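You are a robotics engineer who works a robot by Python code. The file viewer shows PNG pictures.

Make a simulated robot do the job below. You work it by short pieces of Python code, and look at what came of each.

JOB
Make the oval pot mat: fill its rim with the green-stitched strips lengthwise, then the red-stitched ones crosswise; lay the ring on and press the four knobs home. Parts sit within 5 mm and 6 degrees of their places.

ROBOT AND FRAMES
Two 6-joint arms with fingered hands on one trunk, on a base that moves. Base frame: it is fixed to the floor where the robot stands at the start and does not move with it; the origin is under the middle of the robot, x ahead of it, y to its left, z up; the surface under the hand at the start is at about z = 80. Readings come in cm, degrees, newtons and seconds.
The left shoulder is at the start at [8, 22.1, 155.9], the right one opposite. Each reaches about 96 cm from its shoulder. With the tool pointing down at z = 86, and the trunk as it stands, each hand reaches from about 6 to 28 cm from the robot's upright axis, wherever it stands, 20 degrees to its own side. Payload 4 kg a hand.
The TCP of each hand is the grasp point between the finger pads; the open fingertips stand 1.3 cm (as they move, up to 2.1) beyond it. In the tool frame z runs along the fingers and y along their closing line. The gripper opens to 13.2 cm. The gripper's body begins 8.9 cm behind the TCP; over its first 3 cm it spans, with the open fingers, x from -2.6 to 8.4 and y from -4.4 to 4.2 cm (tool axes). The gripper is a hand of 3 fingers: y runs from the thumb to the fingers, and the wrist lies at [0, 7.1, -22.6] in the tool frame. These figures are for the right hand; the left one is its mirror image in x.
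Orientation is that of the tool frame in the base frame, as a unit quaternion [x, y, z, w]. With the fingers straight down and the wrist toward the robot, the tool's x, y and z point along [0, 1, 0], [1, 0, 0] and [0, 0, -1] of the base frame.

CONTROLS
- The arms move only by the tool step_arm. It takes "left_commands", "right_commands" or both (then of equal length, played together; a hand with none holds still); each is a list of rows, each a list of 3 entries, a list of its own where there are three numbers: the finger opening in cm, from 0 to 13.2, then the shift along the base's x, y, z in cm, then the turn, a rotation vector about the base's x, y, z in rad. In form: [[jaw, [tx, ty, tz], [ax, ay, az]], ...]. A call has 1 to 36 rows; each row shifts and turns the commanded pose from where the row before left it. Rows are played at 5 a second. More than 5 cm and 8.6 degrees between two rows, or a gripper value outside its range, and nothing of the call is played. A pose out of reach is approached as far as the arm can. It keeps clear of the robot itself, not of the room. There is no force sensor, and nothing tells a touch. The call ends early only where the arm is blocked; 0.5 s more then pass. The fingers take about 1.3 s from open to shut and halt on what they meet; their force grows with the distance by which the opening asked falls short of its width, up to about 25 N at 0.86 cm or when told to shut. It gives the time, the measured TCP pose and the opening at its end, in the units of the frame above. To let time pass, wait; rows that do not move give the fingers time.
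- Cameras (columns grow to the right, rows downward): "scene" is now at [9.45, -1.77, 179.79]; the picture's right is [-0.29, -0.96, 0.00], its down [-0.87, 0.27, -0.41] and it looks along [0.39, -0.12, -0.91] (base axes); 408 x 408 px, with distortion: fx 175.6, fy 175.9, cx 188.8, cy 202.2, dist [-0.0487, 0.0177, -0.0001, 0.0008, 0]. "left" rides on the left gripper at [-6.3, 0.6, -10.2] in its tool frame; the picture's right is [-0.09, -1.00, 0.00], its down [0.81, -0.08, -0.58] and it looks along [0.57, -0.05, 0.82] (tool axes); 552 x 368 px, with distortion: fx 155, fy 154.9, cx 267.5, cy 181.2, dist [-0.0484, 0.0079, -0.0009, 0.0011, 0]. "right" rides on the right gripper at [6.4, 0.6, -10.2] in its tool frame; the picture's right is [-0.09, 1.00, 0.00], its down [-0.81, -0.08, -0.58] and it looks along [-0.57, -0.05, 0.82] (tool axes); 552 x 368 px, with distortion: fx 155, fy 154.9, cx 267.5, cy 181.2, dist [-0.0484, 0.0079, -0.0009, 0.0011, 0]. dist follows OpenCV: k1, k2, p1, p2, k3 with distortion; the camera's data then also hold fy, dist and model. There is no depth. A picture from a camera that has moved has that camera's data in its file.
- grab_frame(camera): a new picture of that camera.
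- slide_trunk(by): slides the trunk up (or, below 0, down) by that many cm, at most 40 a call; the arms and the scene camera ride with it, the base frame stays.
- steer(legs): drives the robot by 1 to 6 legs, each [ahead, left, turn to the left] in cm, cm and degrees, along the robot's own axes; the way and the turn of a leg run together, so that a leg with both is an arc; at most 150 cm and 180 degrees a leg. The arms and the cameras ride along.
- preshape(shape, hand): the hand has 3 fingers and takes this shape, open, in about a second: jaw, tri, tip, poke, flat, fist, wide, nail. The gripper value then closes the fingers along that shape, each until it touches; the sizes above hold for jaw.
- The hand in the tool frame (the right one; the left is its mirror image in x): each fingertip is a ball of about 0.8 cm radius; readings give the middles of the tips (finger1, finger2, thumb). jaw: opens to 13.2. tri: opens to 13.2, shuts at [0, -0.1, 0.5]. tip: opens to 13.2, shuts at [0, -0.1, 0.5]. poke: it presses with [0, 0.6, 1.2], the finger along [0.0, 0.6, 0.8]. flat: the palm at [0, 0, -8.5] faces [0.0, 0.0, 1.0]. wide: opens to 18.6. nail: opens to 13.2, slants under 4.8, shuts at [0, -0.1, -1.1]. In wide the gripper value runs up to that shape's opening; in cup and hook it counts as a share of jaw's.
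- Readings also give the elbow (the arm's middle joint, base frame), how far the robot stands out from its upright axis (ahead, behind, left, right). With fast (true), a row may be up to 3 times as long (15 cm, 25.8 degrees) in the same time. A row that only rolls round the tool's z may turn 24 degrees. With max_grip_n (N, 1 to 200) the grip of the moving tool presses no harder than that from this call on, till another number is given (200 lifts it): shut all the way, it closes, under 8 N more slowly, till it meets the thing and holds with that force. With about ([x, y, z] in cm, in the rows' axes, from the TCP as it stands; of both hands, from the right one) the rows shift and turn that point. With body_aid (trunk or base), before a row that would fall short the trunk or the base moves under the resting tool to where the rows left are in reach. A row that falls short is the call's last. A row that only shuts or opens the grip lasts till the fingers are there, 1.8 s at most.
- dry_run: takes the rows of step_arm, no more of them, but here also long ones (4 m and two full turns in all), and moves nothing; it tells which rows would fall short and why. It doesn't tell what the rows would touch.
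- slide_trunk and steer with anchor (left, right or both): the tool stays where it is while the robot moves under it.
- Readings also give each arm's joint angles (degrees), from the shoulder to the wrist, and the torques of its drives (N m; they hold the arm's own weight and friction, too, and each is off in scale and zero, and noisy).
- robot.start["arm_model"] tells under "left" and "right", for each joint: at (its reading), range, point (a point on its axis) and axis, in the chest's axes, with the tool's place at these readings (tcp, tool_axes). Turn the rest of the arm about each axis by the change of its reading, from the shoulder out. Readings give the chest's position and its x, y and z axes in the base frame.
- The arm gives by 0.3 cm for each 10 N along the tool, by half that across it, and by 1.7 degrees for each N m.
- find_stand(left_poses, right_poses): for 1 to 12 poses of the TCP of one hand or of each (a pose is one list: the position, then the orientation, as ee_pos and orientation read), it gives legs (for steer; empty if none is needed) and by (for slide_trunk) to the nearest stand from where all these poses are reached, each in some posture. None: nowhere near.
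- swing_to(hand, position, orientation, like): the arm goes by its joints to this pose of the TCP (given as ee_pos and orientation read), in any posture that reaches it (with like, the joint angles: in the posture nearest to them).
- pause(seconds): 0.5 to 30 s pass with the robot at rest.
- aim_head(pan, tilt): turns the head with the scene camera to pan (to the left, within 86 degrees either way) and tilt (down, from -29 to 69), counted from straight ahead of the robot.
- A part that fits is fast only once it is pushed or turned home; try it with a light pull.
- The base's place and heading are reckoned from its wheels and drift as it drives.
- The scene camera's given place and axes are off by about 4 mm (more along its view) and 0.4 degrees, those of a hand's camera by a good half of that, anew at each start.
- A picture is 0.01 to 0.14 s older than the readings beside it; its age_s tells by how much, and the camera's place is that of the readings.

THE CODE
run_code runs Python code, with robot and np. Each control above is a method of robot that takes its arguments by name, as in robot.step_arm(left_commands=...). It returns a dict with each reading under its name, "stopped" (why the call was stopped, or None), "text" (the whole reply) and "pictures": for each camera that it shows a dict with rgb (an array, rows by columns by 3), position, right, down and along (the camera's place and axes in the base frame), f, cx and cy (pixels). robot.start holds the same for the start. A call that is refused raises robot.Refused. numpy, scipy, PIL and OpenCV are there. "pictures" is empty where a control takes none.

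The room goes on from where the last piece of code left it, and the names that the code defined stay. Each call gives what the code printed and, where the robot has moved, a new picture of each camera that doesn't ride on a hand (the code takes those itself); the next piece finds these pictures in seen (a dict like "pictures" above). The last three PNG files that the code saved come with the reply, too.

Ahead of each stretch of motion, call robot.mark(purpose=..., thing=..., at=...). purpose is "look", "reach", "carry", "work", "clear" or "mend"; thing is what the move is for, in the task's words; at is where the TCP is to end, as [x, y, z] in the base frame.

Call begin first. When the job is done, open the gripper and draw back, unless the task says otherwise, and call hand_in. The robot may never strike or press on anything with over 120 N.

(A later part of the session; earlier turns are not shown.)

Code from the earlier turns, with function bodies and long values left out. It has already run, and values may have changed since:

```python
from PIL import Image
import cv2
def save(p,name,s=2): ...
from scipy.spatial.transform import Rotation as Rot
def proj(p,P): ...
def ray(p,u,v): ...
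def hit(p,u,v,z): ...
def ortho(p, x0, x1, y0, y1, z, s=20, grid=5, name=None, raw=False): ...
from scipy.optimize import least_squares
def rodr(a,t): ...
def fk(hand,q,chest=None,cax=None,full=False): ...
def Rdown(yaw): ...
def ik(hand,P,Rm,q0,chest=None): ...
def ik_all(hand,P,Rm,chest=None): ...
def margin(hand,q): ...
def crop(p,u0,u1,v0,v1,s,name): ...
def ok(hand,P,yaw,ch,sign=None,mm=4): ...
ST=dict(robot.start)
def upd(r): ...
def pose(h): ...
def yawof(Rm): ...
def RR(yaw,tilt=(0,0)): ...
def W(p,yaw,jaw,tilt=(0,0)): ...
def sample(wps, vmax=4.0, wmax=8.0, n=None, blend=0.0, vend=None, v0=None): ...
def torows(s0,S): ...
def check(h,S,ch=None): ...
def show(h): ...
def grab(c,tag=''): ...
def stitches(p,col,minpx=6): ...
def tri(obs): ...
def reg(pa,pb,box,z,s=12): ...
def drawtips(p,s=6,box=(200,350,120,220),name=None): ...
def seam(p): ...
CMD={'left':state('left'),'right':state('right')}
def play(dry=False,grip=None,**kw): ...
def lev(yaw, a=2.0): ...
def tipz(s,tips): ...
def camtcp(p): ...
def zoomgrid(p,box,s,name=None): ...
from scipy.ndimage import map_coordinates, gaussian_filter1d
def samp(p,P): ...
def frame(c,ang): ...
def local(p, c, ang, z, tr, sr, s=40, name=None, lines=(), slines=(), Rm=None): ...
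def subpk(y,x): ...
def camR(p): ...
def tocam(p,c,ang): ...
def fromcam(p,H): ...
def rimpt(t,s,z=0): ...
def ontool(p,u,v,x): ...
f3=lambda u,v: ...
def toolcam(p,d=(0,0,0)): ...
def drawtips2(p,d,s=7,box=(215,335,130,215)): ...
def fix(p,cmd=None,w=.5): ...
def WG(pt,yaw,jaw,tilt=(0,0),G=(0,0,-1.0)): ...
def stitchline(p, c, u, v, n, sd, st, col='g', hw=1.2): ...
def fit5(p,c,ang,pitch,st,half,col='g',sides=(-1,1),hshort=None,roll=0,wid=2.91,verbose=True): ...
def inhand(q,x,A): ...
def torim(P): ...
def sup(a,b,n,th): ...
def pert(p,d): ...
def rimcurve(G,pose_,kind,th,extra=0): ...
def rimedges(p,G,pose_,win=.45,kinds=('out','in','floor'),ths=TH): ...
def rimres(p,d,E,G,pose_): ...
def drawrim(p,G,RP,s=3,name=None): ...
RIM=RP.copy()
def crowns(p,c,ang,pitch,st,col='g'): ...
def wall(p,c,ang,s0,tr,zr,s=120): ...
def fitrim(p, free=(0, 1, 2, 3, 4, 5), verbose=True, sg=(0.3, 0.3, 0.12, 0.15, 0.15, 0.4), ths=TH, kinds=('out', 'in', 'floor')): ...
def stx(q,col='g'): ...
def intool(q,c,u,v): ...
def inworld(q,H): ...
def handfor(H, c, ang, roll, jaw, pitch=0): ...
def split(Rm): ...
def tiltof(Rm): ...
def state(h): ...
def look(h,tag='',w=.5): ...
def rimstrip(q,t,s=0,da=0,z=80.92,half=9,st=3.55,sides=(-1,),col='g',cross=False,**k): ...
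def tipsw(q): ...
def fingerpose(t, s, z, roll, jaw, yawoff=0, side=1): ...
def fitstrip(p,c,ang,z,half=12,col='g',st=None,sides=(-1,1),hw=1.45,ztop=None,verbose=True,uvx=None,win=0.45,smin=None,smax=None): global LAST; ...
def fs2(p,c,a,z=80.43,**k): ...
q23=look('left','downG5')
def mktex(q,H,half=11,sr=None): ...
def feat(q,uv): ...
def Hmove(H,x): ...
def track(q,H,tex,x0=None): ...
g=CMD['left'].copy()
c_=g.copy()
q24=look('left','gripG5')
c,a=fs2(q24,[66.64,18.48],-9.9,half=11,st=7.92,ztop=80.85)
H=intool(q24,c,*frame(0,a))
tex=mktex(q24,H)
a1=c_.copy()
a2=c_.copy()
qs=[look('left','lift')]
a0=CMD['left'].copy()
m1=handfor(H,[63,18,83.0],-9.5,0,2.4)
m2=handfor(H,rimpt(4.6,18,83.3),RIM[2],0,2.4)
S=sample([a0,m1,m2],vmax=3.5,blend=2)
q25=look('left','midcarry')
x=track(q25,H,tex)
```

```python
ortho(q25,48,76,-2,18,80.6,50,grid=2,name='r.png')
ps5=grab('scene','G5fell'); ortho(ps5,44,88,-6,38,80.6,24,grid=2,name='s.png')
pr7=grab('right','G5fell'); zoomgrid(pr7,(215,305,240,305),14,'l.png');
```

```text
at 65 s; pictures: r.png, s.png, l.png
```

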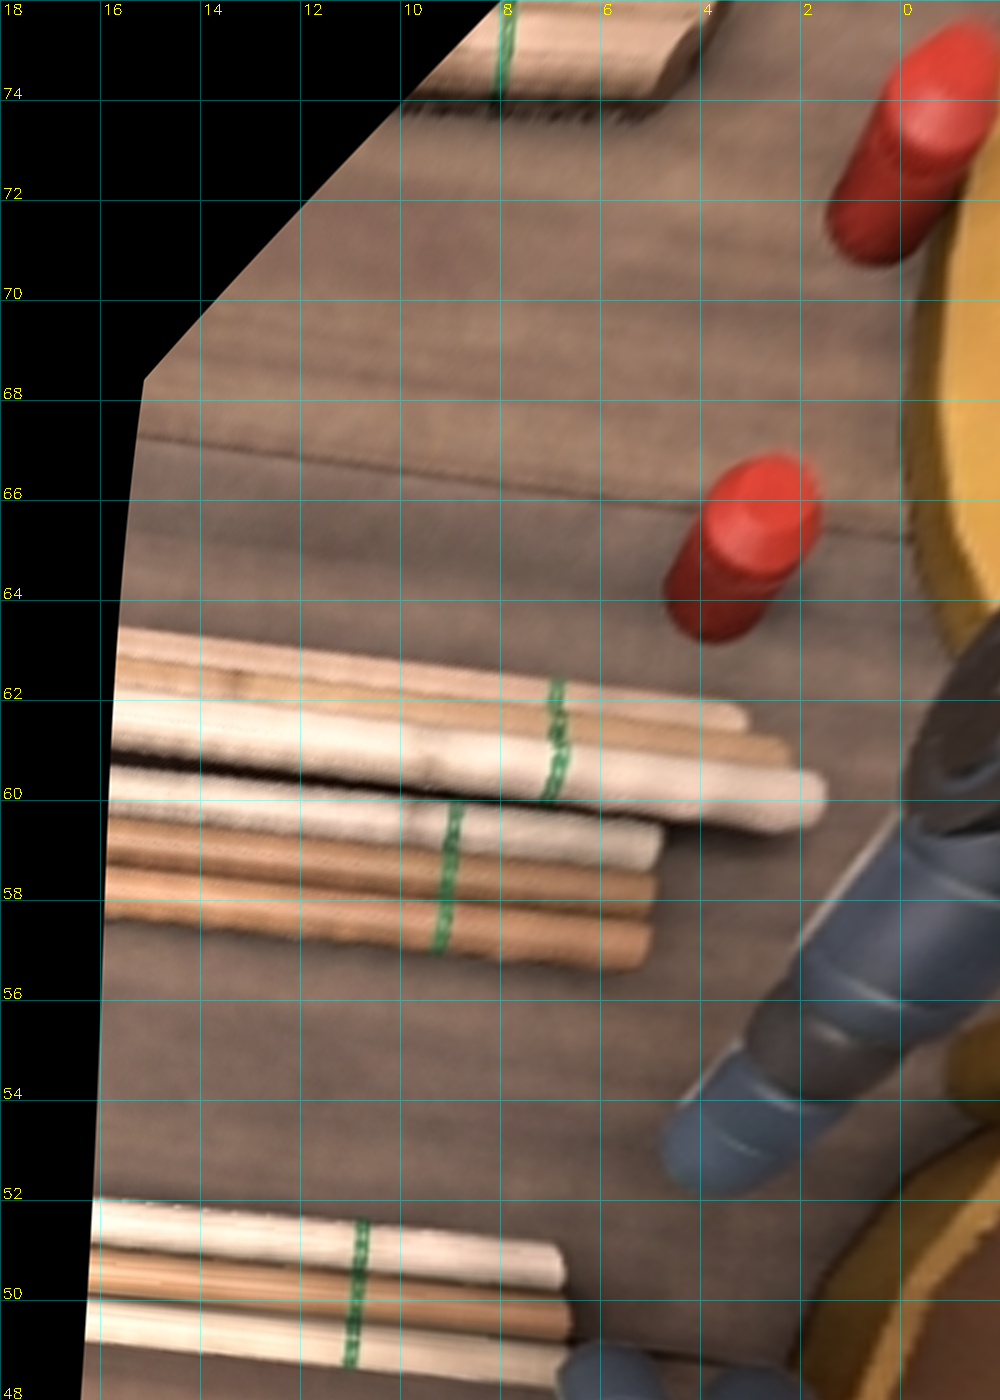

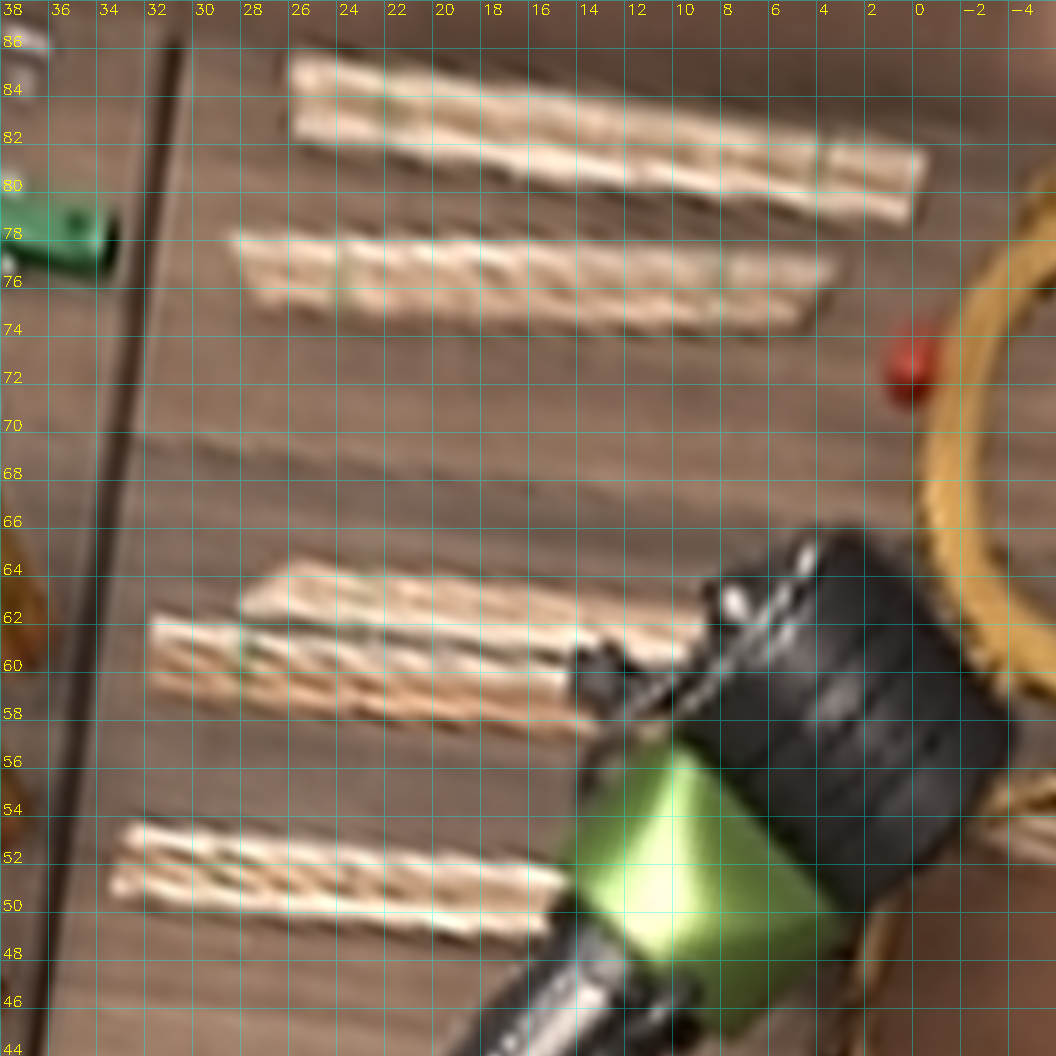

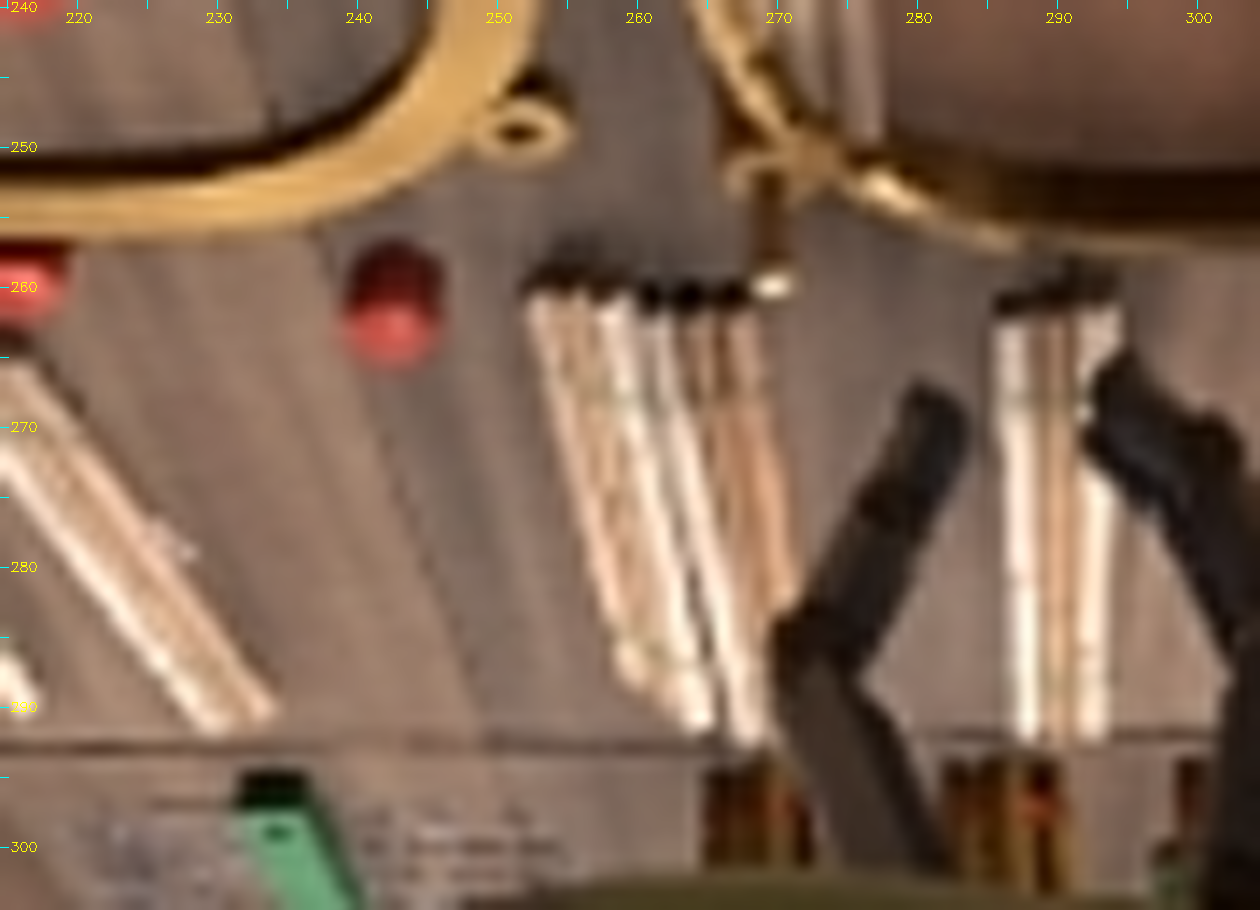

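```python
def tippose(P,ang,roll,jaw,side=1):
    Rm=rodr([0,0,1],np.radians(ang))@rodr([0,1,0],-np.radians(roll))@Rdown(180); y,tl=split(Rm)
    G=np.array([0,(jaw/2+.78),.5]) if side==1 else np.array([0,-(jaw/2+.88),.40])
    return W(np.array(P)-Rm@G,y,jaw,tl)
u,v=frame(0,-6)
P0=np.array([58.9,17.0,81.47]); a=tippose(P0+[0,0,2.2],-6,8,4.2); b=tippose(P0,-6,8,4.2); c_=tippose(P0-2.6*u,-6,8,4.2)
robot.mark(purpose='mend',thing='green-stitched strip (middle one, under the fallen one)',at=list(c_[:3]))
S1=sample([CMD['left'],a,b],vmax=3.2,blend=1.2); S1[:,6]=4.2
S2=sample([b,c_],n=4); d=tippose(P0-2.6*u+[0,0,.9],-6,8,4.2); e=W([61.6,15.2,82.6],-188,4.2)
S=np.vstack([S1,b,S2,d,sample([d,e],n=3)]); check('left',S); play(left=S)
q26=look('left','draggedG4'); save(q26,'l.png',2); ortho(q26,50,70,0,28,80.6,40,grid=2,name='r.png');
```

```text
left margin 13 elbow min 95 q5 -79..-62 q6 -159..-145 maxstep 5
left pos [61.61 15.35 82.75] yaw -187.87 tilt [ 0.08 -0.09] w 4.22 tips [[-1.15, 3.03, 0.53], [1.19, 2.89, 0.49], [0.07, -3.06, 0.4]] q [-28.6, 12.0, 0.0, 96.7, -13.9, -71.1, -159.4] chest [6.97, 15.78, 134.07] t 68.4 stopped None
   err [ 0.01  0.15  0.15  0.13  0.08 -0.09] tq [0.01, 10.29, 0.72, 9.5, -0.4, 0.48, -0.24]
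meas-cmd [-0.    0.19  0.23] yaw 0.19 tilt [ 0.05 -0.04]
at 68 s; pictures: scene, l.png, r.png
```

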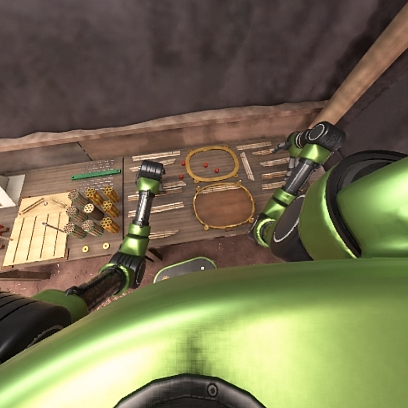

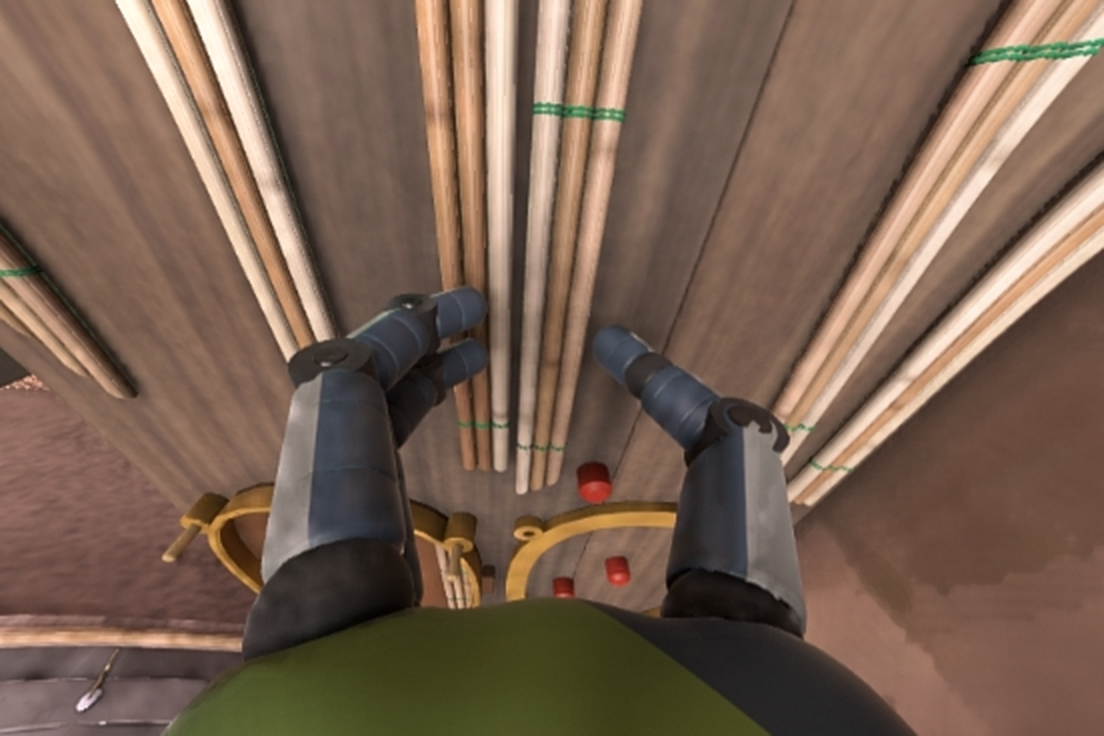

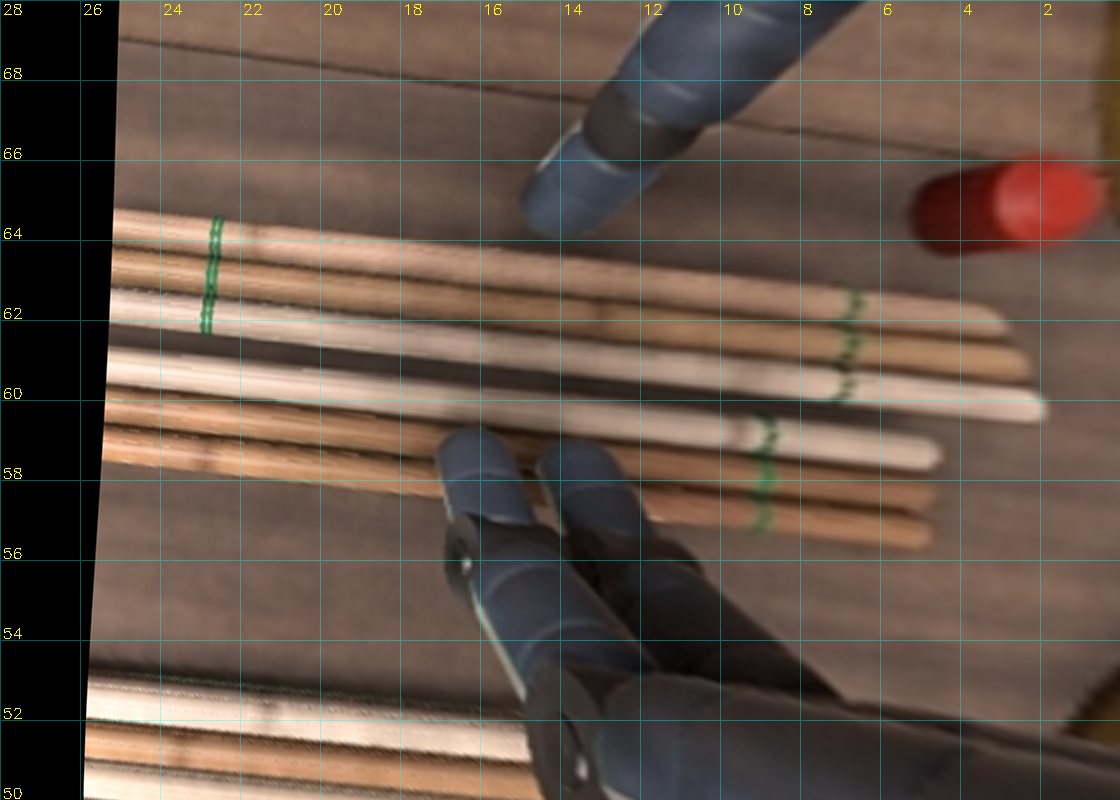

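```python
c5,a5=fs2(q26,[62.25,14.9],-6.7,half=11,st=7.9,ztop=80.85); c4,a4=fs2(q26,[59.15,18.3],-6.2,half=12,st=9.45,ztop=80.85)
u,v=frame(0,a5); off=q26['tcp'][0]-CMD['left'][:3]; print(off)
Pg=c5-1.78*u+1.5*v; Pg[2]=81.25; Pg[:2]-=off[:2]
a=tippose(Pg+[0,0,.8],a5,4,4.2); b=tippose(Pg,a5,4,4.2); c_=tippose(Pg-2.0*u,a5,4,4.2); d=tippose(Pg-1.7*u+[0,0,.6],a5,3,4.2)
g=W(np.r_[c5[:2]-off[:2],81.4],a5-180,3.8); e=g.copy(); e[2]=82.2
robot.mark(purpose='mend',thing='green-stitched strip (second from the far side)',at=list(g[:3]))
S=np.vstack([a,a,b,b,sample([b,c_],n=4),d,e]); check('left',S); play(left=S)
q27=look('left','draggedG4b'); ortho(q27,50,70,0,28,80.6,40,grid=2,name='r.png');
c5,a5=fs2(q27,c5,a5,half=11,st=7.9,ztop=80.85)
```

```text
c [62.24 14.87 80.43] ang -6.23 w 2.88 n 42 42 mad 0.008 stitch [-7.87  7.86] dt -0.00 ds -0.00
c [59.11 18.52 80.43] ang -5.99 w 2.80 n 27 37 mad 0.025 stitch [-9.45   nan] dt 0.00 ds 0.00
[-0.00099449  0.09394974  0.11607442]
left margin 14 elbow min 93 q5 -70..-65 q6 -158..-157 maxstep 4
left pos [62.18 14.97 82.29] yaw -186.32 tilt [0.33 0.14] w 3.76 tips [[-1.17, 2.68, 0.53], [1.17, 2.55, 0.6], [0.04, -2.83, 0.47]] q [-29.1, 13.1, 0.0, 94.4, -15.4, -70.5, -157.1] chest [6.97, 15.78, 134.07] t 71.1 stopped None
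   err [-0.06  0.2   0.09 -0.09  0.33  0.14] tq [0.46, 11.37, 0.56, 9.39, -0.43, 0.4, -0.15]
meas-cmd [-0.12  0.06  0.15] yaw -0.05 tilt [0.26 0.08]
c [62.29 14.82 80.43] ang -6.25 w 2.88 n 41 41 mad 0.009 stitch [-7.91  7.91] dt -0.00 ds -0.00
at 71 s; pictures: scene, r.png
```

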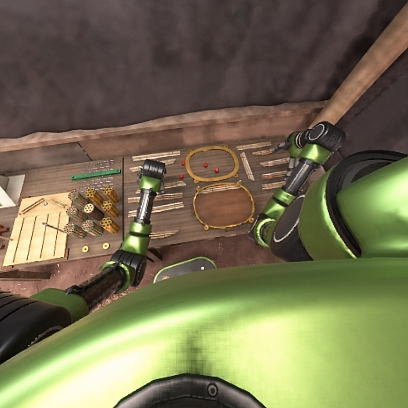

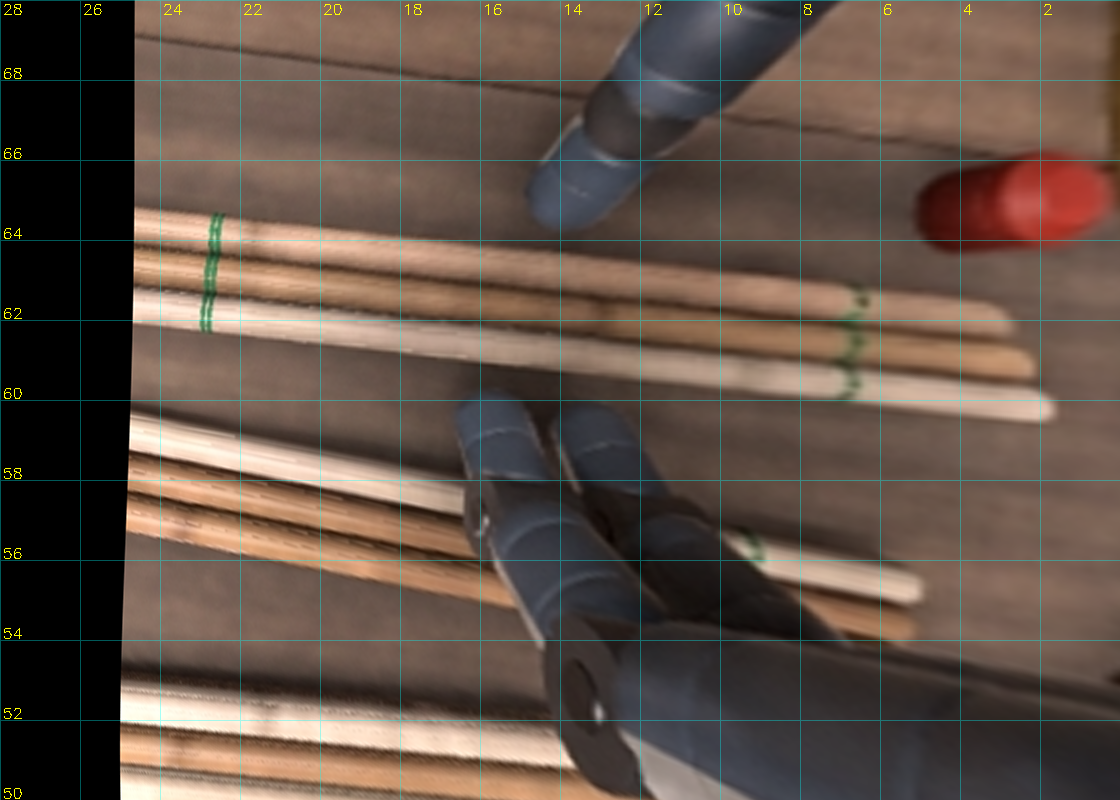

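```python
off=q27['tcp'][0]-CMD['left'][:3]
g=W(np.r_[c5[:2]-off[:2],81.2],a5-180,3.8); m=(g+CMD['left'])/2; c_=g.copy(); c_[6]=2.4
play(left=np.array([m,g,g,c_]),grip=4)
q28=look('left','gripG5b'); c,a=fs2(q28,c5,a5,half=11,st=7.9,ztop=80.85); H=intool(q28,c,*frame(0,a)); print(H[0]); tex=mktex(q28,H)
robot.mark(purpose='carry',thing='green-stitched strip (second from the far side)',at=list(rimpt(6,0,82.3)))
a1=c_.copy(); a1[2]+=.55; a2=c_.copy(); a2[2]+=1.2
play(left=np.array([a1,a2])); q=look('left','lift'); x=track(q,H,tex)
a3=a2.copy(); a3[6]=2.0
play(left=np.array([a3]),grip=12); q=look('left','firm'); x=track(q,H,tex)
```

```text
left pos [62.46 14.89 81.43] yaw -186.16 tilt [0.25 0.07] w 2.92 tips [[-1.18, 2.16, 0.45], [1.23, 2.12, 0.43], [0.04, -2.24, 0.37]] q [-28.9, 13.1, 0.0, 92.8, -15.5, -68.8, -156.8] chest [6.95, 15.78, 134.07] t 72.7 stopped None
   err [0.11 0.1  0.23 0.09 0.25 0.07] tq [-0.68, 9.57, 0.87, 8.55, -0.37, 0.19, -0.17]
meas-cmd [0.   0.09 0.22] yaw -0.01 tilt [0.2  0.01]
c [62.41 14.86 80.43] ang -6.39 w 2.87 n 34 36 mad 0.011 stitch [-7.87  7.87] dt -0.00 ds 0.00
[-0.01915625 -0.05220681  0.8794502 ]
left pos [62.34 14.97 82.43] yaw -186.16 tilt [0.33 0.14] w 2.91 tips [[-1.18, 2.16, 0.45], [1.23, 2.12, 0.43], [0.04, -2.24, 0.37]] q [-28.9, 13.4, 0.0, 94.3, -15.3, -70.7, -157.3] chest [6.97, 15.78, 134.07] t 73.6 stopped None
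   err [-0.01  0.18  0.03  0.09  0.33  0.14] tq [-0.77, 11.39, 0.65, 10.2, -0.42, 0.52, -0.19]
meas-cmd [-0.04  0.13  0.09] yaw 0.05 tilt [0.26 0.07]
in hand: across -0.01 along 0.01 up -0.03 pitch -0.3 roll -0.0 turn -0.0  rms 0.023
left pos [62.36 14.95 82.47] yaw -186.16 tilt [0.33 0.14] w 1.9 tips [[-1.14, 1.56, 0.41], [1.13, 1.45, 0.38], [0.01, -1.68, 0.26]] q [-28.9, 13.5, 0.0, 94.3, -15.3, -70.8, -157.3] chest [6.97, 15.78, 134.07] t 74.5 stopped None
   err [0.01 0.16 0.07 0.09 0.33 0.14] tq [0.48, 11.27, 0.14, 10.25, -0.44, 0.61, -0.07]
meas-cmd [-0.02  0.11  0.13] yaw 0.04 tilt [0.26 0.07]
in hand: across -0.04 along 0.00 up -1.12 pitch -0.0 roll 1.0 turn 0.8  rms 0.059
at 75 s; pictures: scene
```

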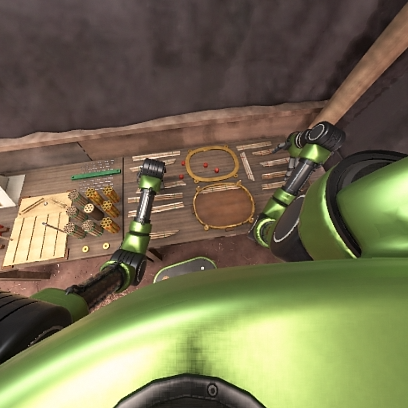

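```python
o=CMD['left'].copy(); o[6]=3.8; g=o.copy(); g[2]=81.17; g[0]-=.03; m=(g+o)/2; c_=g.copy(); c_[6]=2.65
robot.mark(purpose='mend',thing='green-stitched strip (second from the far side)',at=list(g[:3]))
play(left=np.array([o,m,g,g,c_]),grip=200)
q29=look('left','gripG5c'); c,a=fs2(q29,c5,a5,half=11,st=7.9,ztop=80.85); H=intool(q29,c,*frame(0,a)); print(H[0]); tex=mktex(q29,H)
robot.mark(purpose='carry',thing='green-stitched strip (second from the far side)',at=list(rimpt(6,0,82.3)))
a1=c_.copy(); a1[2]+=.55; a2=c_.copy(); a2[2]+=1.2
play(left=np.array([a1,a2])); q30=look('left','lift'); x=track(q30,H,tex)
Image.fromarray(np.vstack([np.hstack([crop(q,200,340,135,215,6,None) for q in qq]) for qq in ((q24,q28),(q29,q30))])).save('r.png')
```

```text
left pos [62.34 14.84 81.47] yaw -186.16 tilt [0.41 0.06] w 2.9 tips [[-1.21, 1.9, 0.41], [1.22, 1.94, 0.35], [0.04, -2.08, 0.16]] q [-28.9, 13.0, 0.0, 92.9, -15.5, -68.9, -156.7] chest [6.94, 15.78, 134.07] t 76.8 stopped None
   err [0.02 0.05 0.3  0.09 0.41 0.06] tq [0.44, 9.88, 0.82, 8.42, -0.43, 0.2, -0.2]
meas-cmd [-0.02  0.08  0.26] yaw 0.04 tilt [0.31 0.05]
c [62.28 14.87 80.43] ang -6.26 w 2.88 n 34 36 mad 0.011 stitch [-7.89  7.89] dt 0.00 ds -0.00
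[-0.02772886  0.03877995  0.86921613]
left pos [62.36 15.03 82.39] yaw -186.32 tilt [0.33 0.14] w 2.64 tips [[-1.2, 1.99, 0.47], [1.13, 1.93, 0.3], [0.07, -2.12, 0.35]] q [-28.8, 13.3, 0.0, 94.2, -15.3, -70.5, -157.3] chest [6.98, 15.78, 134.07] t 77.9 stopped None
   err [ 0.04  0.24  0.02 -0.07  0.33  0.14] tq [-0.15, 11.02, 0.73, 10.82, -0.41, 0.55, -0.13]
meas-cmd [-0.02  0.18  0.03] yaw -0.02 tilt [0.24 0.12]
in hand: across 0.38 along -0.02 up -1.03 pitch -0.2 roll -0.5 turn 0.0  rms 0.035
at 78 s; pictures: scene, r.png
```

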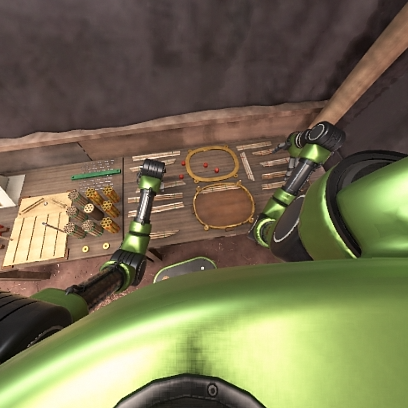

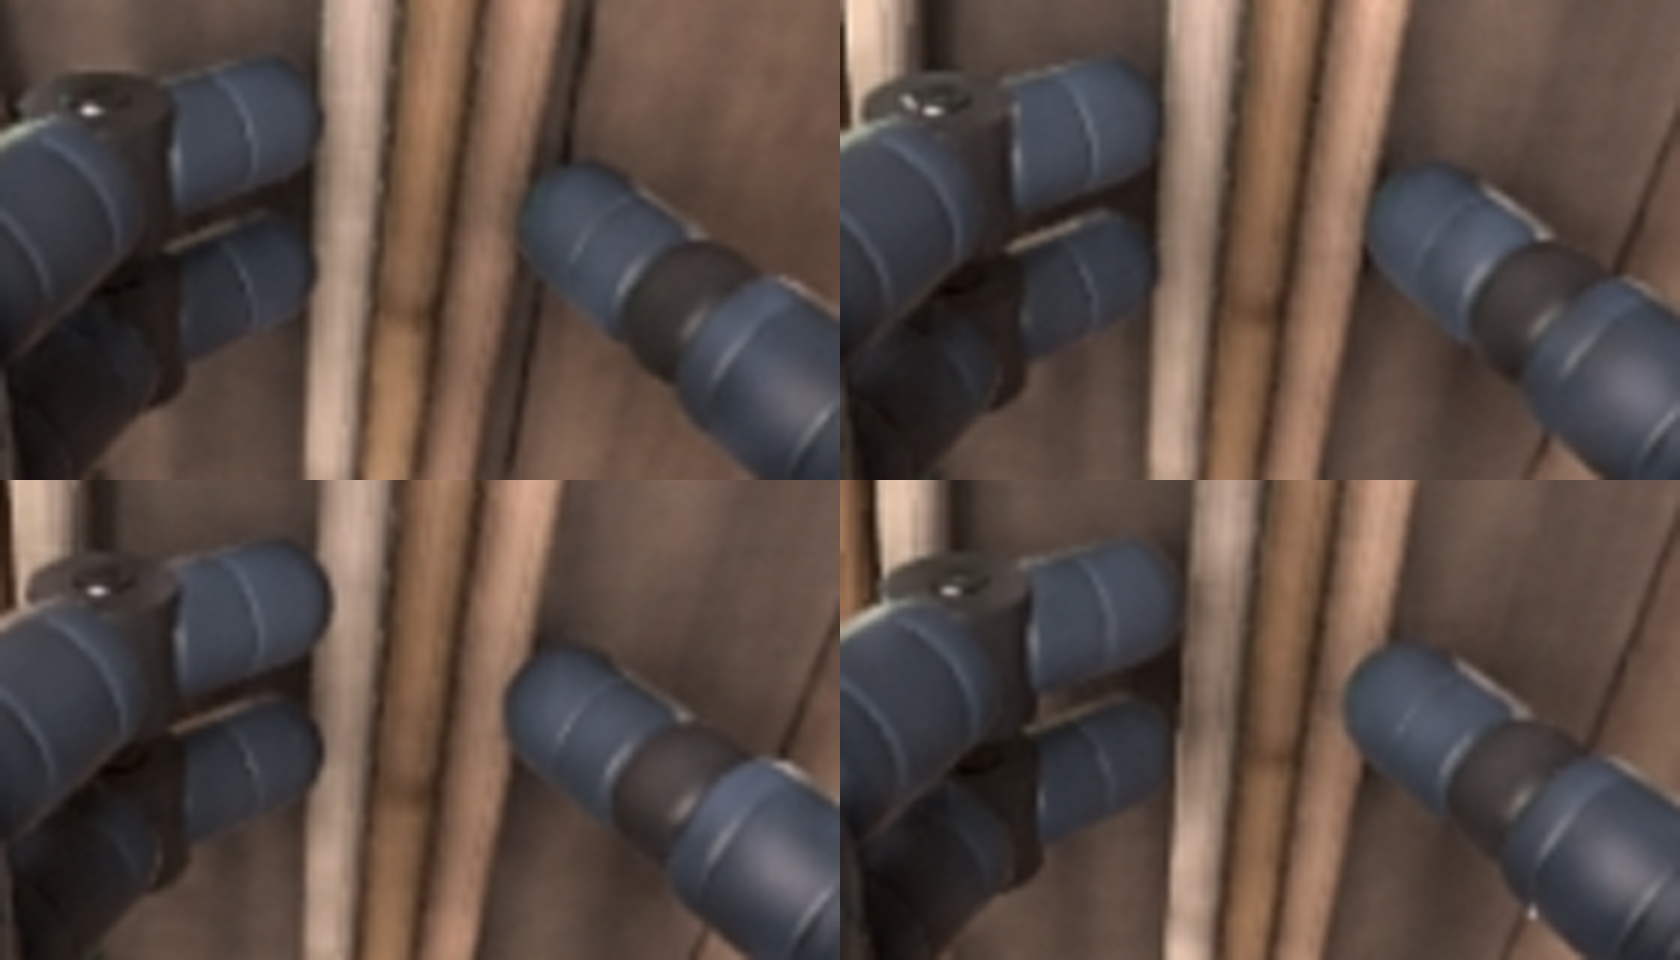

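```python
c5,a5=fs2(q30,[62.65,14.8],-6.3,half=11,st=7.9,ztop=80.85)
off=q30['tcp'][0]-CMD['left'][:3]
o=W(np.r_[c5[:2]-off[:2],82.2],a5-180,3.8); g=o.copy(); g[2]=81.2; m=(g+o)/2; c_=g.copy(); c_[6]=2.4
robot.mark(purpose='mend',thing='green-stitched strip (second from the far side)',at=list(g[:3]))
play(left=np.array([o,m,g,g,c_]),grip=3)
q31=look('left','gripG5d'); c,a=fs2(q31,c5,a5,half=11,st=7.9,ztop=80.85); H=intool(q31,c,*frame(0,a)); print(H[0]); tex=mktex(q31,H)
robot.mark(purpose='carry',thing='green-stitched strip (second from the far side)',at=list(rimpt(6,0,82.3)))
def slow(wps,v=1.0,w=1.5,acc=.3,blend=1.0):
    # constant-acceleration ramps, v in cm a row, w in degrees a row
    D=sample(wps,vmax=v,wmax=w,n=600,blend=blend); D=np.vstack([wps[0],D])
    s=np.r_[0,np.cumsum(np.maximum(np.linalg.norm(np.diff(D[:,:3],axis=0),axis=1)/v,np.linalg.norm(np.diff(D[:,3:6],axis=0),axis=1)/w))]; T=s[-1]
    n=1
    while True:
        k=np.arange(n); sp=np.minimum(1,np.minimum((k+1)*acc,(n-k)*acc))
        if sp.sum()>=T: break
        n+=1
    ss=np.cumsum(sp)/sp.sum()*T
    S=np.array([[np.interp(x,s,D[:,k]) for k in range(7)] for x in ss]); S[:,6]=wps[-1][6]; return S
a1=c_.copy(); a1[2]+=1.6; a2=a1.copy(); a2[:3]+=[-5,.8,.2]
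S=slow([c_,a1,a2],v=.9,acc=.34,blend=.7); print(len(S)); play(left=S); q32=look('left','slow1'); x=track(q32,H,tex)
```

```text
c [62.65 14.81 80.43] ang -6.33 w 2.90 n 35 36 mad 0.007 stitch [-7.94  7.94] dt -0.00 ds -0.00
left pos [62.71 14.72 81.35] yaw -186.32 tilt [ 0.23 -0.26] w 2.85 tips [[-1.18, 2.1, 0.46], [1.16, 2.09, 0.52], [0.06, -2.21, 0.43]] q [-28.9, 13.6, 0.0, 92.2, -15.6, -68.6, -156.7] chest [6.95, 15.78, 134.07] t 79.8 stopped None
   err [ 0.05 -0.    0.15  0.01  0.23 -0.26] tq [-0.41, 9.55, 0.42, 8.68, -0.26, -0.07, -0.12]
meas-cmd [ 0.01 -0.02  0.2 ] yaw 0.03 tilt [ 0.2  -0.19]
c [62.74 14.92 80.43] ang -6.28 w 2.86 n 33 37 mad 0.010 stitch [-7.83  7.83] dt -0.00 ds -0.00
[-0.21417188 -0.0450795   0.87044107]
10
left pos [57.62 15.57 83.12] yaw -186.32 tilt [0.25 0.07] w 2.75 tips [[-1.18, 2.1, 0.46], [1.16, 2.09, 0.52], [0.06, -2.21, 0.43]] q [-31.2, 7.1, 0.0, 103.6, -16.5, -74.1, -155.9] chest [6.95, 15.79, 134.07] t 82.3 stopped None
   err [-0.04  0.05  0.12  0.01  0.25  0.07] tq [0.16, 9.59, 0.18, 9.7, -0.5, 0.62, -0.11]
meas-cmd [-0.06  0.02  0.16] yaw 0.03 tilt [0.25 0.08]
in hand: across -0.00 along -0.01 up -0.02 pitch -1.2 roll -0.3 turn 0.2  rms 0.032
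at 82 s; pictures: scene
```

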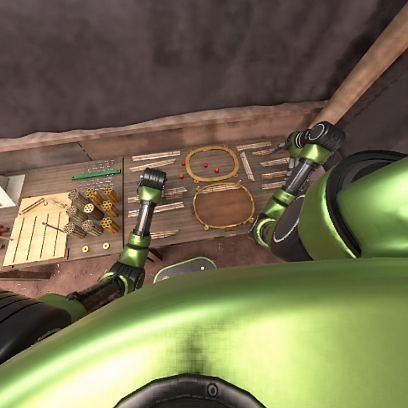

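```python
a0=CMD['left'].copy(); a1=a0.copy(); a1[:3]=[51.3,15.3,83.6]; a1[3]=-187.3
S=slow([a0,a1],v=.9,acc=.34); print(len(S)); play(left=S); q33=look('left','slow2'); x=track(q33,H,tex,x)
Image.fromarray(np.hstack([crop(q,200,340,135,215,4,None) for q in (q31,q32,q33)])).save('r.png')
```

```text
10
left pos [51.38 15.25 83.55] yaw -187.38 tilt [0.41 0.05] w 2.75 tips [[-1.18, 2.1, 0.46], [1.16, 2.09, 0.52], [0.06, -2.21, 0.43]] q [-36.5, -0.3, 0.0, 113.1, -19.0, -77.4, -152.7] chest [7.07, 15.76, 133.93] t 84.6 stopped None
   err [ 0.08 -0.05 -0.05 -0.08  0.41  0.05] tq [0.1, 7.09, 0.75, 9.69, -0.51, 0.52, -0.08]
meas-cmd [0.   0.05 0.03] yaw -0.02 tilt [0.39 0.01]
in hand: across -0.00 along -0.03 up 0.02 pitch -0.6 roll 0.0 turn 0.2  rms 0.041
at 85 s; pictures: scene, r.png
```

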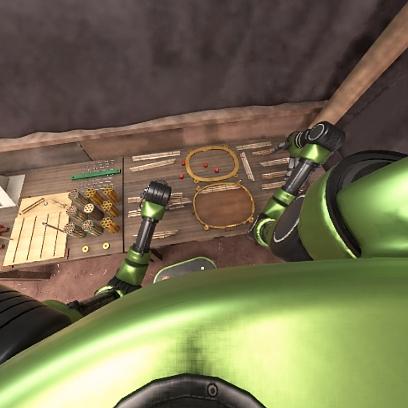

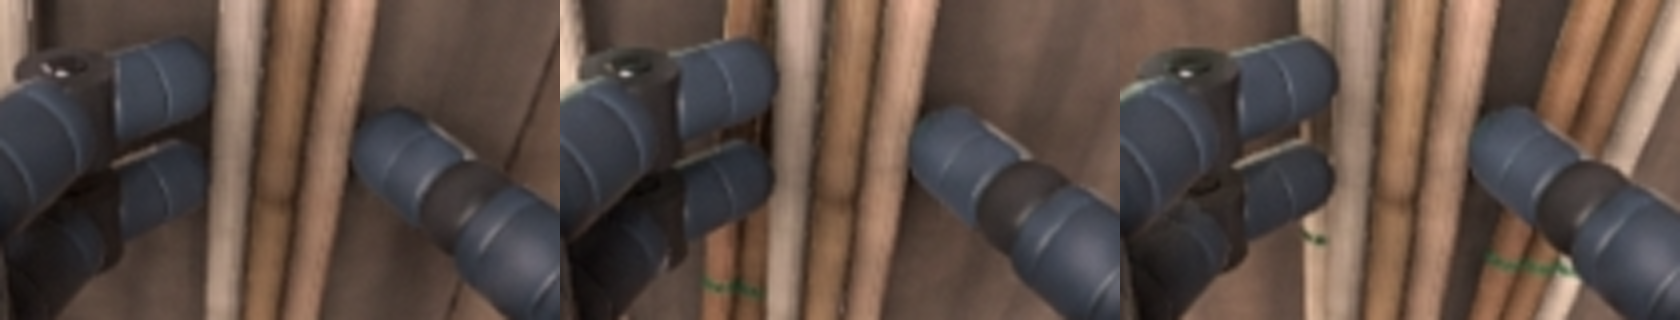

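```python
a0=CMD['left'].copy(); a1=a0.copy(); a1[2]=84.4; a1[1]-=.8
hv=handfor(H,rimpt(5.5,0,83.2),RIM[2],9,2.4)
S=slow([a0,a1,hv],v=1.2,acc=.28,blend=.8); print(len(S)); check('left',S); play(left=S)
q34=fitrim(look('left','hoverG5')); x=track(q34,H,tex,x); save(q34,'l.png',2)
```

```text
27
left margin 19 elbow min 75 q5 -78..-73 q6 -153..-122 maxstep 2
left pos [ 48.71 -12.33  84.22] yaw -188.30 tilt [-1.14 -9.03] w 2.71 tips [[-1.17, 2.1, 0.56], [1.24, 2.02, 0.52], [0.06, -2.21, 0.43]] q [-64.4, 25.8, 0.0, 76.6, -40.8, -74.2, -122.8] chest [6.97, 15.62, 134.04] t 90.4 stopped None
   err [ 0.05  0.18  0.17 -0.05 -0.04  0.08] tq [0.07, 14.85, 0.49, 9.33, -0.78, 0.45, -0.14]
meas-cmd [0.01 0.12 0.23] yaw -0.06 tilt [-0.08  0.04]
rim fit: camera correction [0.13 0.17 0.13 0.01 0.   0.01] n 147 sd [0.06 0.1  0.03 0.14 0.14 0.27]
in hand: across 0.08 along 0.01 up -0.10 pitch -1.1 roll 0.2 turn -0.1  rms 0.041
at 90 s; pictures: scene, l.png
```

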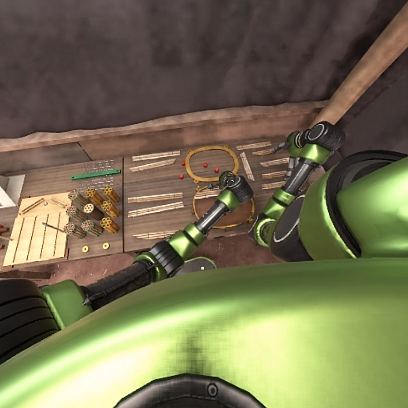

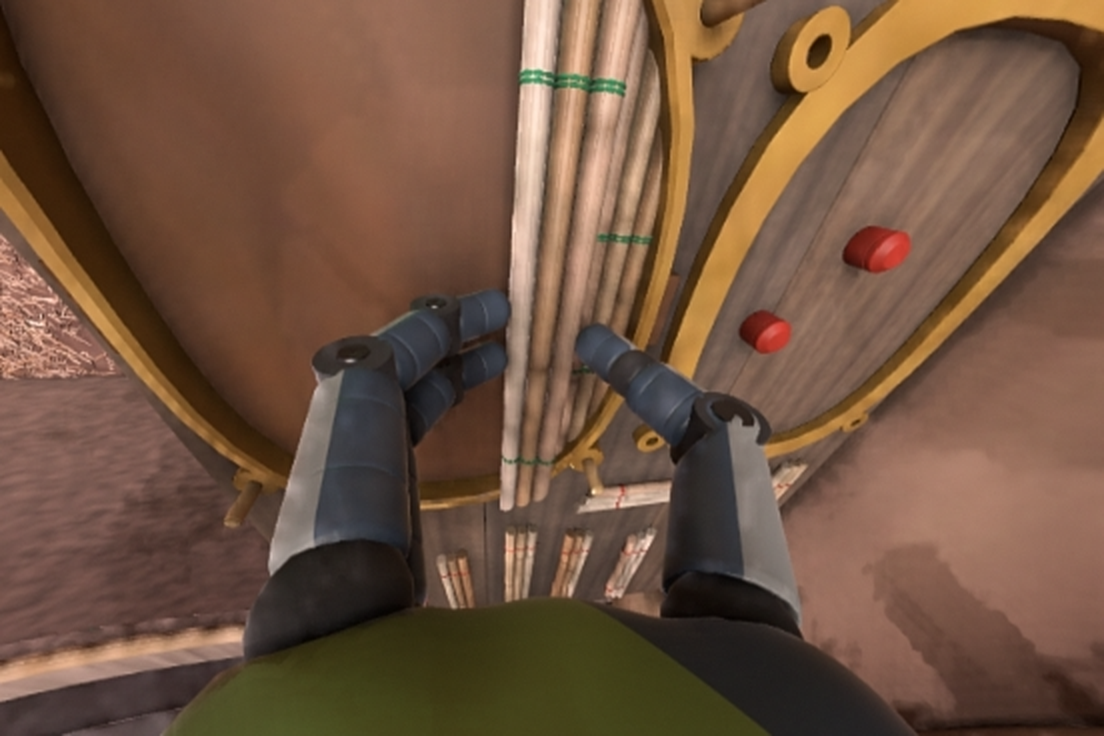

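```python
def refix(q,z):
    # same picture with the TCP height set
    d=np.array([0,0,z-q['tcp'][0][2]]); r=dict(q); r['position']=q['position']+d; r['tcp']=(q['tcp'][0]+d,q['tcp'][1]); return r
qq=refix(q31,81.40); c,a=fs2(qq,c5,a5,half=11,st=7.9,ztop=80.85); H=intool(qq,c,*frame(0,a)); print(H[0]); tex=mktex(qq,H); x=track(q34,H,tex,x)
def where(q,Hn,cross=False):
    c,u,v=inworld(q,Hn); print('held part: t,s',torim(c),'z %.2f'%c[2],'turn %.2f'%(np.degrees(np.arctan2(-v[0],v[1]))-RIM[2]-(90 if cross else 0)),'roll %.1f pitch %.1f'%(np.degrees(np.arcsin(u[2])),np.degrees(np.arcsin(v[2]))))
def offs(h,q):
    y,t=split(q['tcp'][1]); return np.r_[q['tcp'][0],y,t,CMD[h][6]]-CMD[h]
Hn=Hmove(H,x); where(q34,Hn); o=offs('left',q34); print(o.round(2))
pl_=handfor(Hn,rimpt(5.65,0,81.36),RIM[2],11,2.4); P,Rm=pl_[:3],RR(pl_[3],pl_[4:6]); print([(torim(P+Rm@np.array(t)),round((P+Rm@np.array(t))[2],2)) for t in q34['tips']])
```

```text
c [62.74 14.87 80.43] ang -6.28 w 2.88 n 33 37 mad 0.010 stitch [-7.91  7.91] dt -0.00 ds -0.00
[-0.15674181 -0.05248409  0.97076038]
in hand: across 0.08 along 0.01 up -0.09 pitch -1.1 roll 0.1 turn -0.1  rms 0.040
held part: t,s [5.71 0.2 ] z 83.27 turn -0.29 roll 8.8 pitch -1.1
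[ 0.13  0.24  0.25 -0.06 -0.06  0.05  0.  ]
[(array([3.36, 0.99]), np.float64(81.44)), (array([ 3.44, -1.42]), np.float64(81.44)), (array([ 7.57, -0.24]), np.float64(82.39))]
at 90 s; pictures: none, as the robot has not moved
```

```python
tg=handfor(Hn,rimpt(5.65,0,81.33),RIM[2],11,2.4)-o
S=slow([CMD['left'],tg],v=.7,acc=.4); op=tg.copy(); op[6]=3.8
play(left=np.vstack([S,tg,op]))
q35=fitrim(look('left','releasedG5')); c,a=rimstrip(q35,5.65,0,0,half=11,st=7.9,sides=(-1,)); print([(torim(t),t[2].round(2)) for t in tipsw(q35)])
local(q35,RIM,RIM[2],80.92,(0,13),(-15,13),50,'r.png',lines=(4.55,7.55,10.45),slines=(-7.9,7.9));
```

```text
left pos [ 48.68 -12.66  82.24] yaw -188.31 tilt [ -0.16 -11.22] w 3.82 tips [[-1.25, 2.61, 0.56], [1.19, 2.79, 0.49], [-0.05, -2.83, 0.34]] q [-65.6, 26.0, 0.0, 72.4, -44.5, -72.0, -119.0] chest [6.96, 15.63, 134.04] t 92.7 stopped None
   err [ 0.16  0.06  0.14 -0.29  0.08  0.21] tq [-0.15, 12.53, 1.04, 8.63, -0.42, 0.21, -0.14]
meas-cmd [0.09 0.04 0.21] yaw -0.18 tilt [0.01 0.21]
rim fit: camera correction [-0.02  0.12  0.15  0.    0.02 -0.06] n 133 sd [0.06 0.1  0.03 0.14 0.14 0.3 ]
c [ 49.06 -12.44  80.92] ang -10.75 w 2.90 n 40 0 mad 0.011 stitch [-7.93  7.93] dt 0.00 ds 0.00
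   in rim: t,s [ 5.71 -0.09] turn -2.50
[(array([2.76, 0.97]), np.float64(81.33)), (array([ 2.57, -1.47]), np.float64(81.31)), (array([ 8.06, -0.25]), np.float64(82.57))]
at 93 s; pictures: scene, r.png
```

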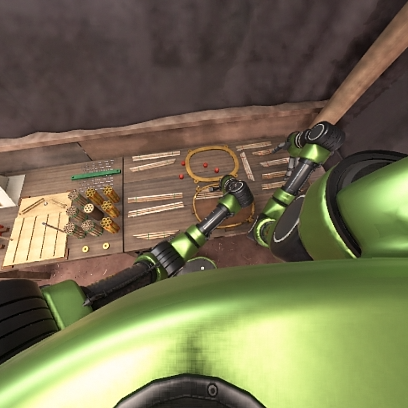

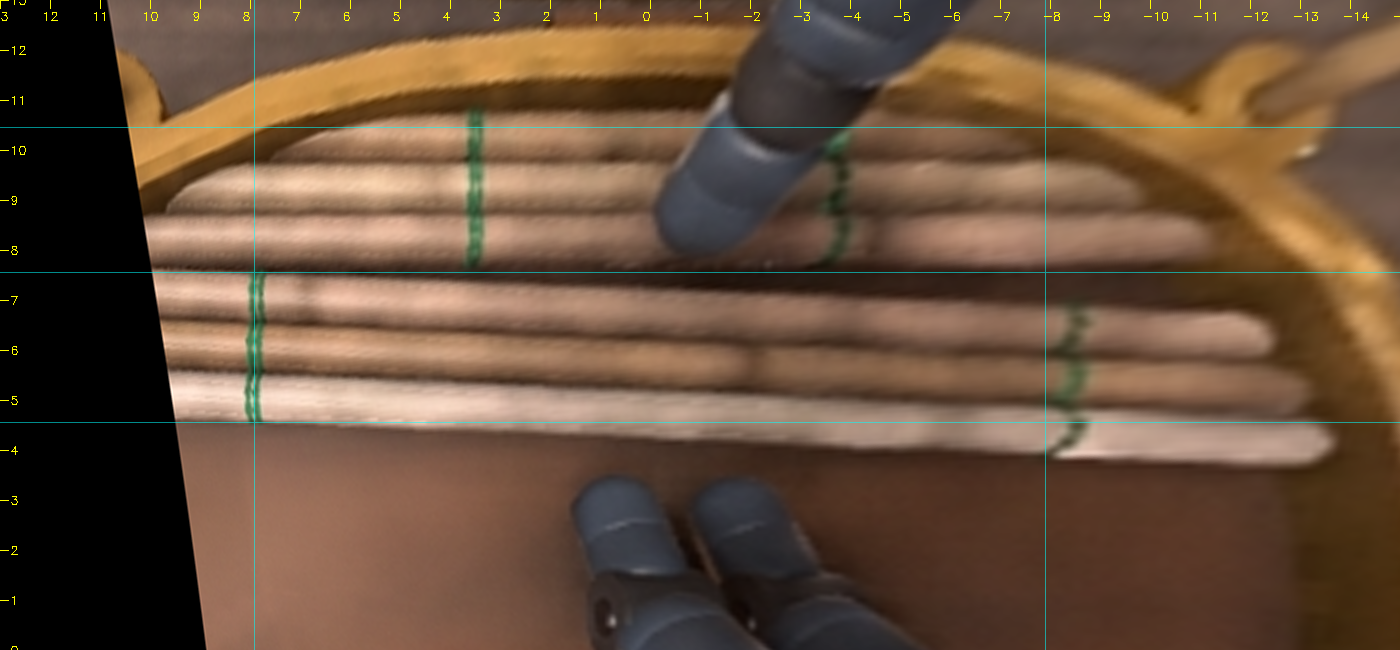

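```python
u,v=frame(0,RIM[2]); a0=CMD['left'].copy(); d=3.92-2.67
S=[]
for f in (.35,.7,.92,1): s=a0.copy(); s[:3]+=u*d*f+v*.15*f; s[2]+=.13; S.append(s)
robot.mark(purpose='work',thing='green-stitched strip (second from the far side)',at=list(S[-1][:3]))
play(left=np.array(S))
q36=fitrim(look('left','pushedG5')); c,a=rimstrip(q36,6.2,0,0,half=11,st=7.9,sides=(-1,)); print([(torim(t),t[2].round(2)) for t in tipsw(q36)])
local(q36,RIM,RIM[2],80.92,(0,13),(-15,13),50,'r.png',lines=(4.55,7.55,10.45),slines=(-7.9,7.9));
```

```text
left pos [ 49.82 -12.65  82.49] yaw -188.31 tilt [ -0.16 -11.22] w 3.8 tips [[-1.25, 2.61, 0.56], [1.15, 2.83, 0.51], [-0.05, -2.83, 0.34]] q [-64.5, 26.9, 0.0, 71.2, -44.1, -71.0, -119.6] chest [6.94, 15.63, 134.04] t 94.0 stopped None
   err [ 0.04  0.1   0.26 -0.29  0.08  0.21] tq [0.39, 14.16, 0.6, 8.88, -0.74, 0.4, -0.12]
meas-cmd [-0.04  0.08  0.25] yaw -0.18 tilt [0.06 0.21]
rim fit: camera correction [-0.08  0.1   0.1   0.    0.03 -0.04] n 109 sd [0.06 0.11 0.03 0.14 0.14 0.31]
c [ 49.33 -12.5   80.92] ang -9.58 w 2.90 n 34 0 mad 0.009 stitch [-7.94  7.94] dt 0.00 ds 0.00
   in rim: t,s [ 5.98 -0.11] turn -1.34
[(array([3.89, 1.1 ]), np.float64(81.44)), (array([ 3.67, -1.3 ]), np.float64(81.38)), (array([ 9.19, -0.12]), np.float64(82.67))]
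at 94 s; pictures: scene, r.png
```

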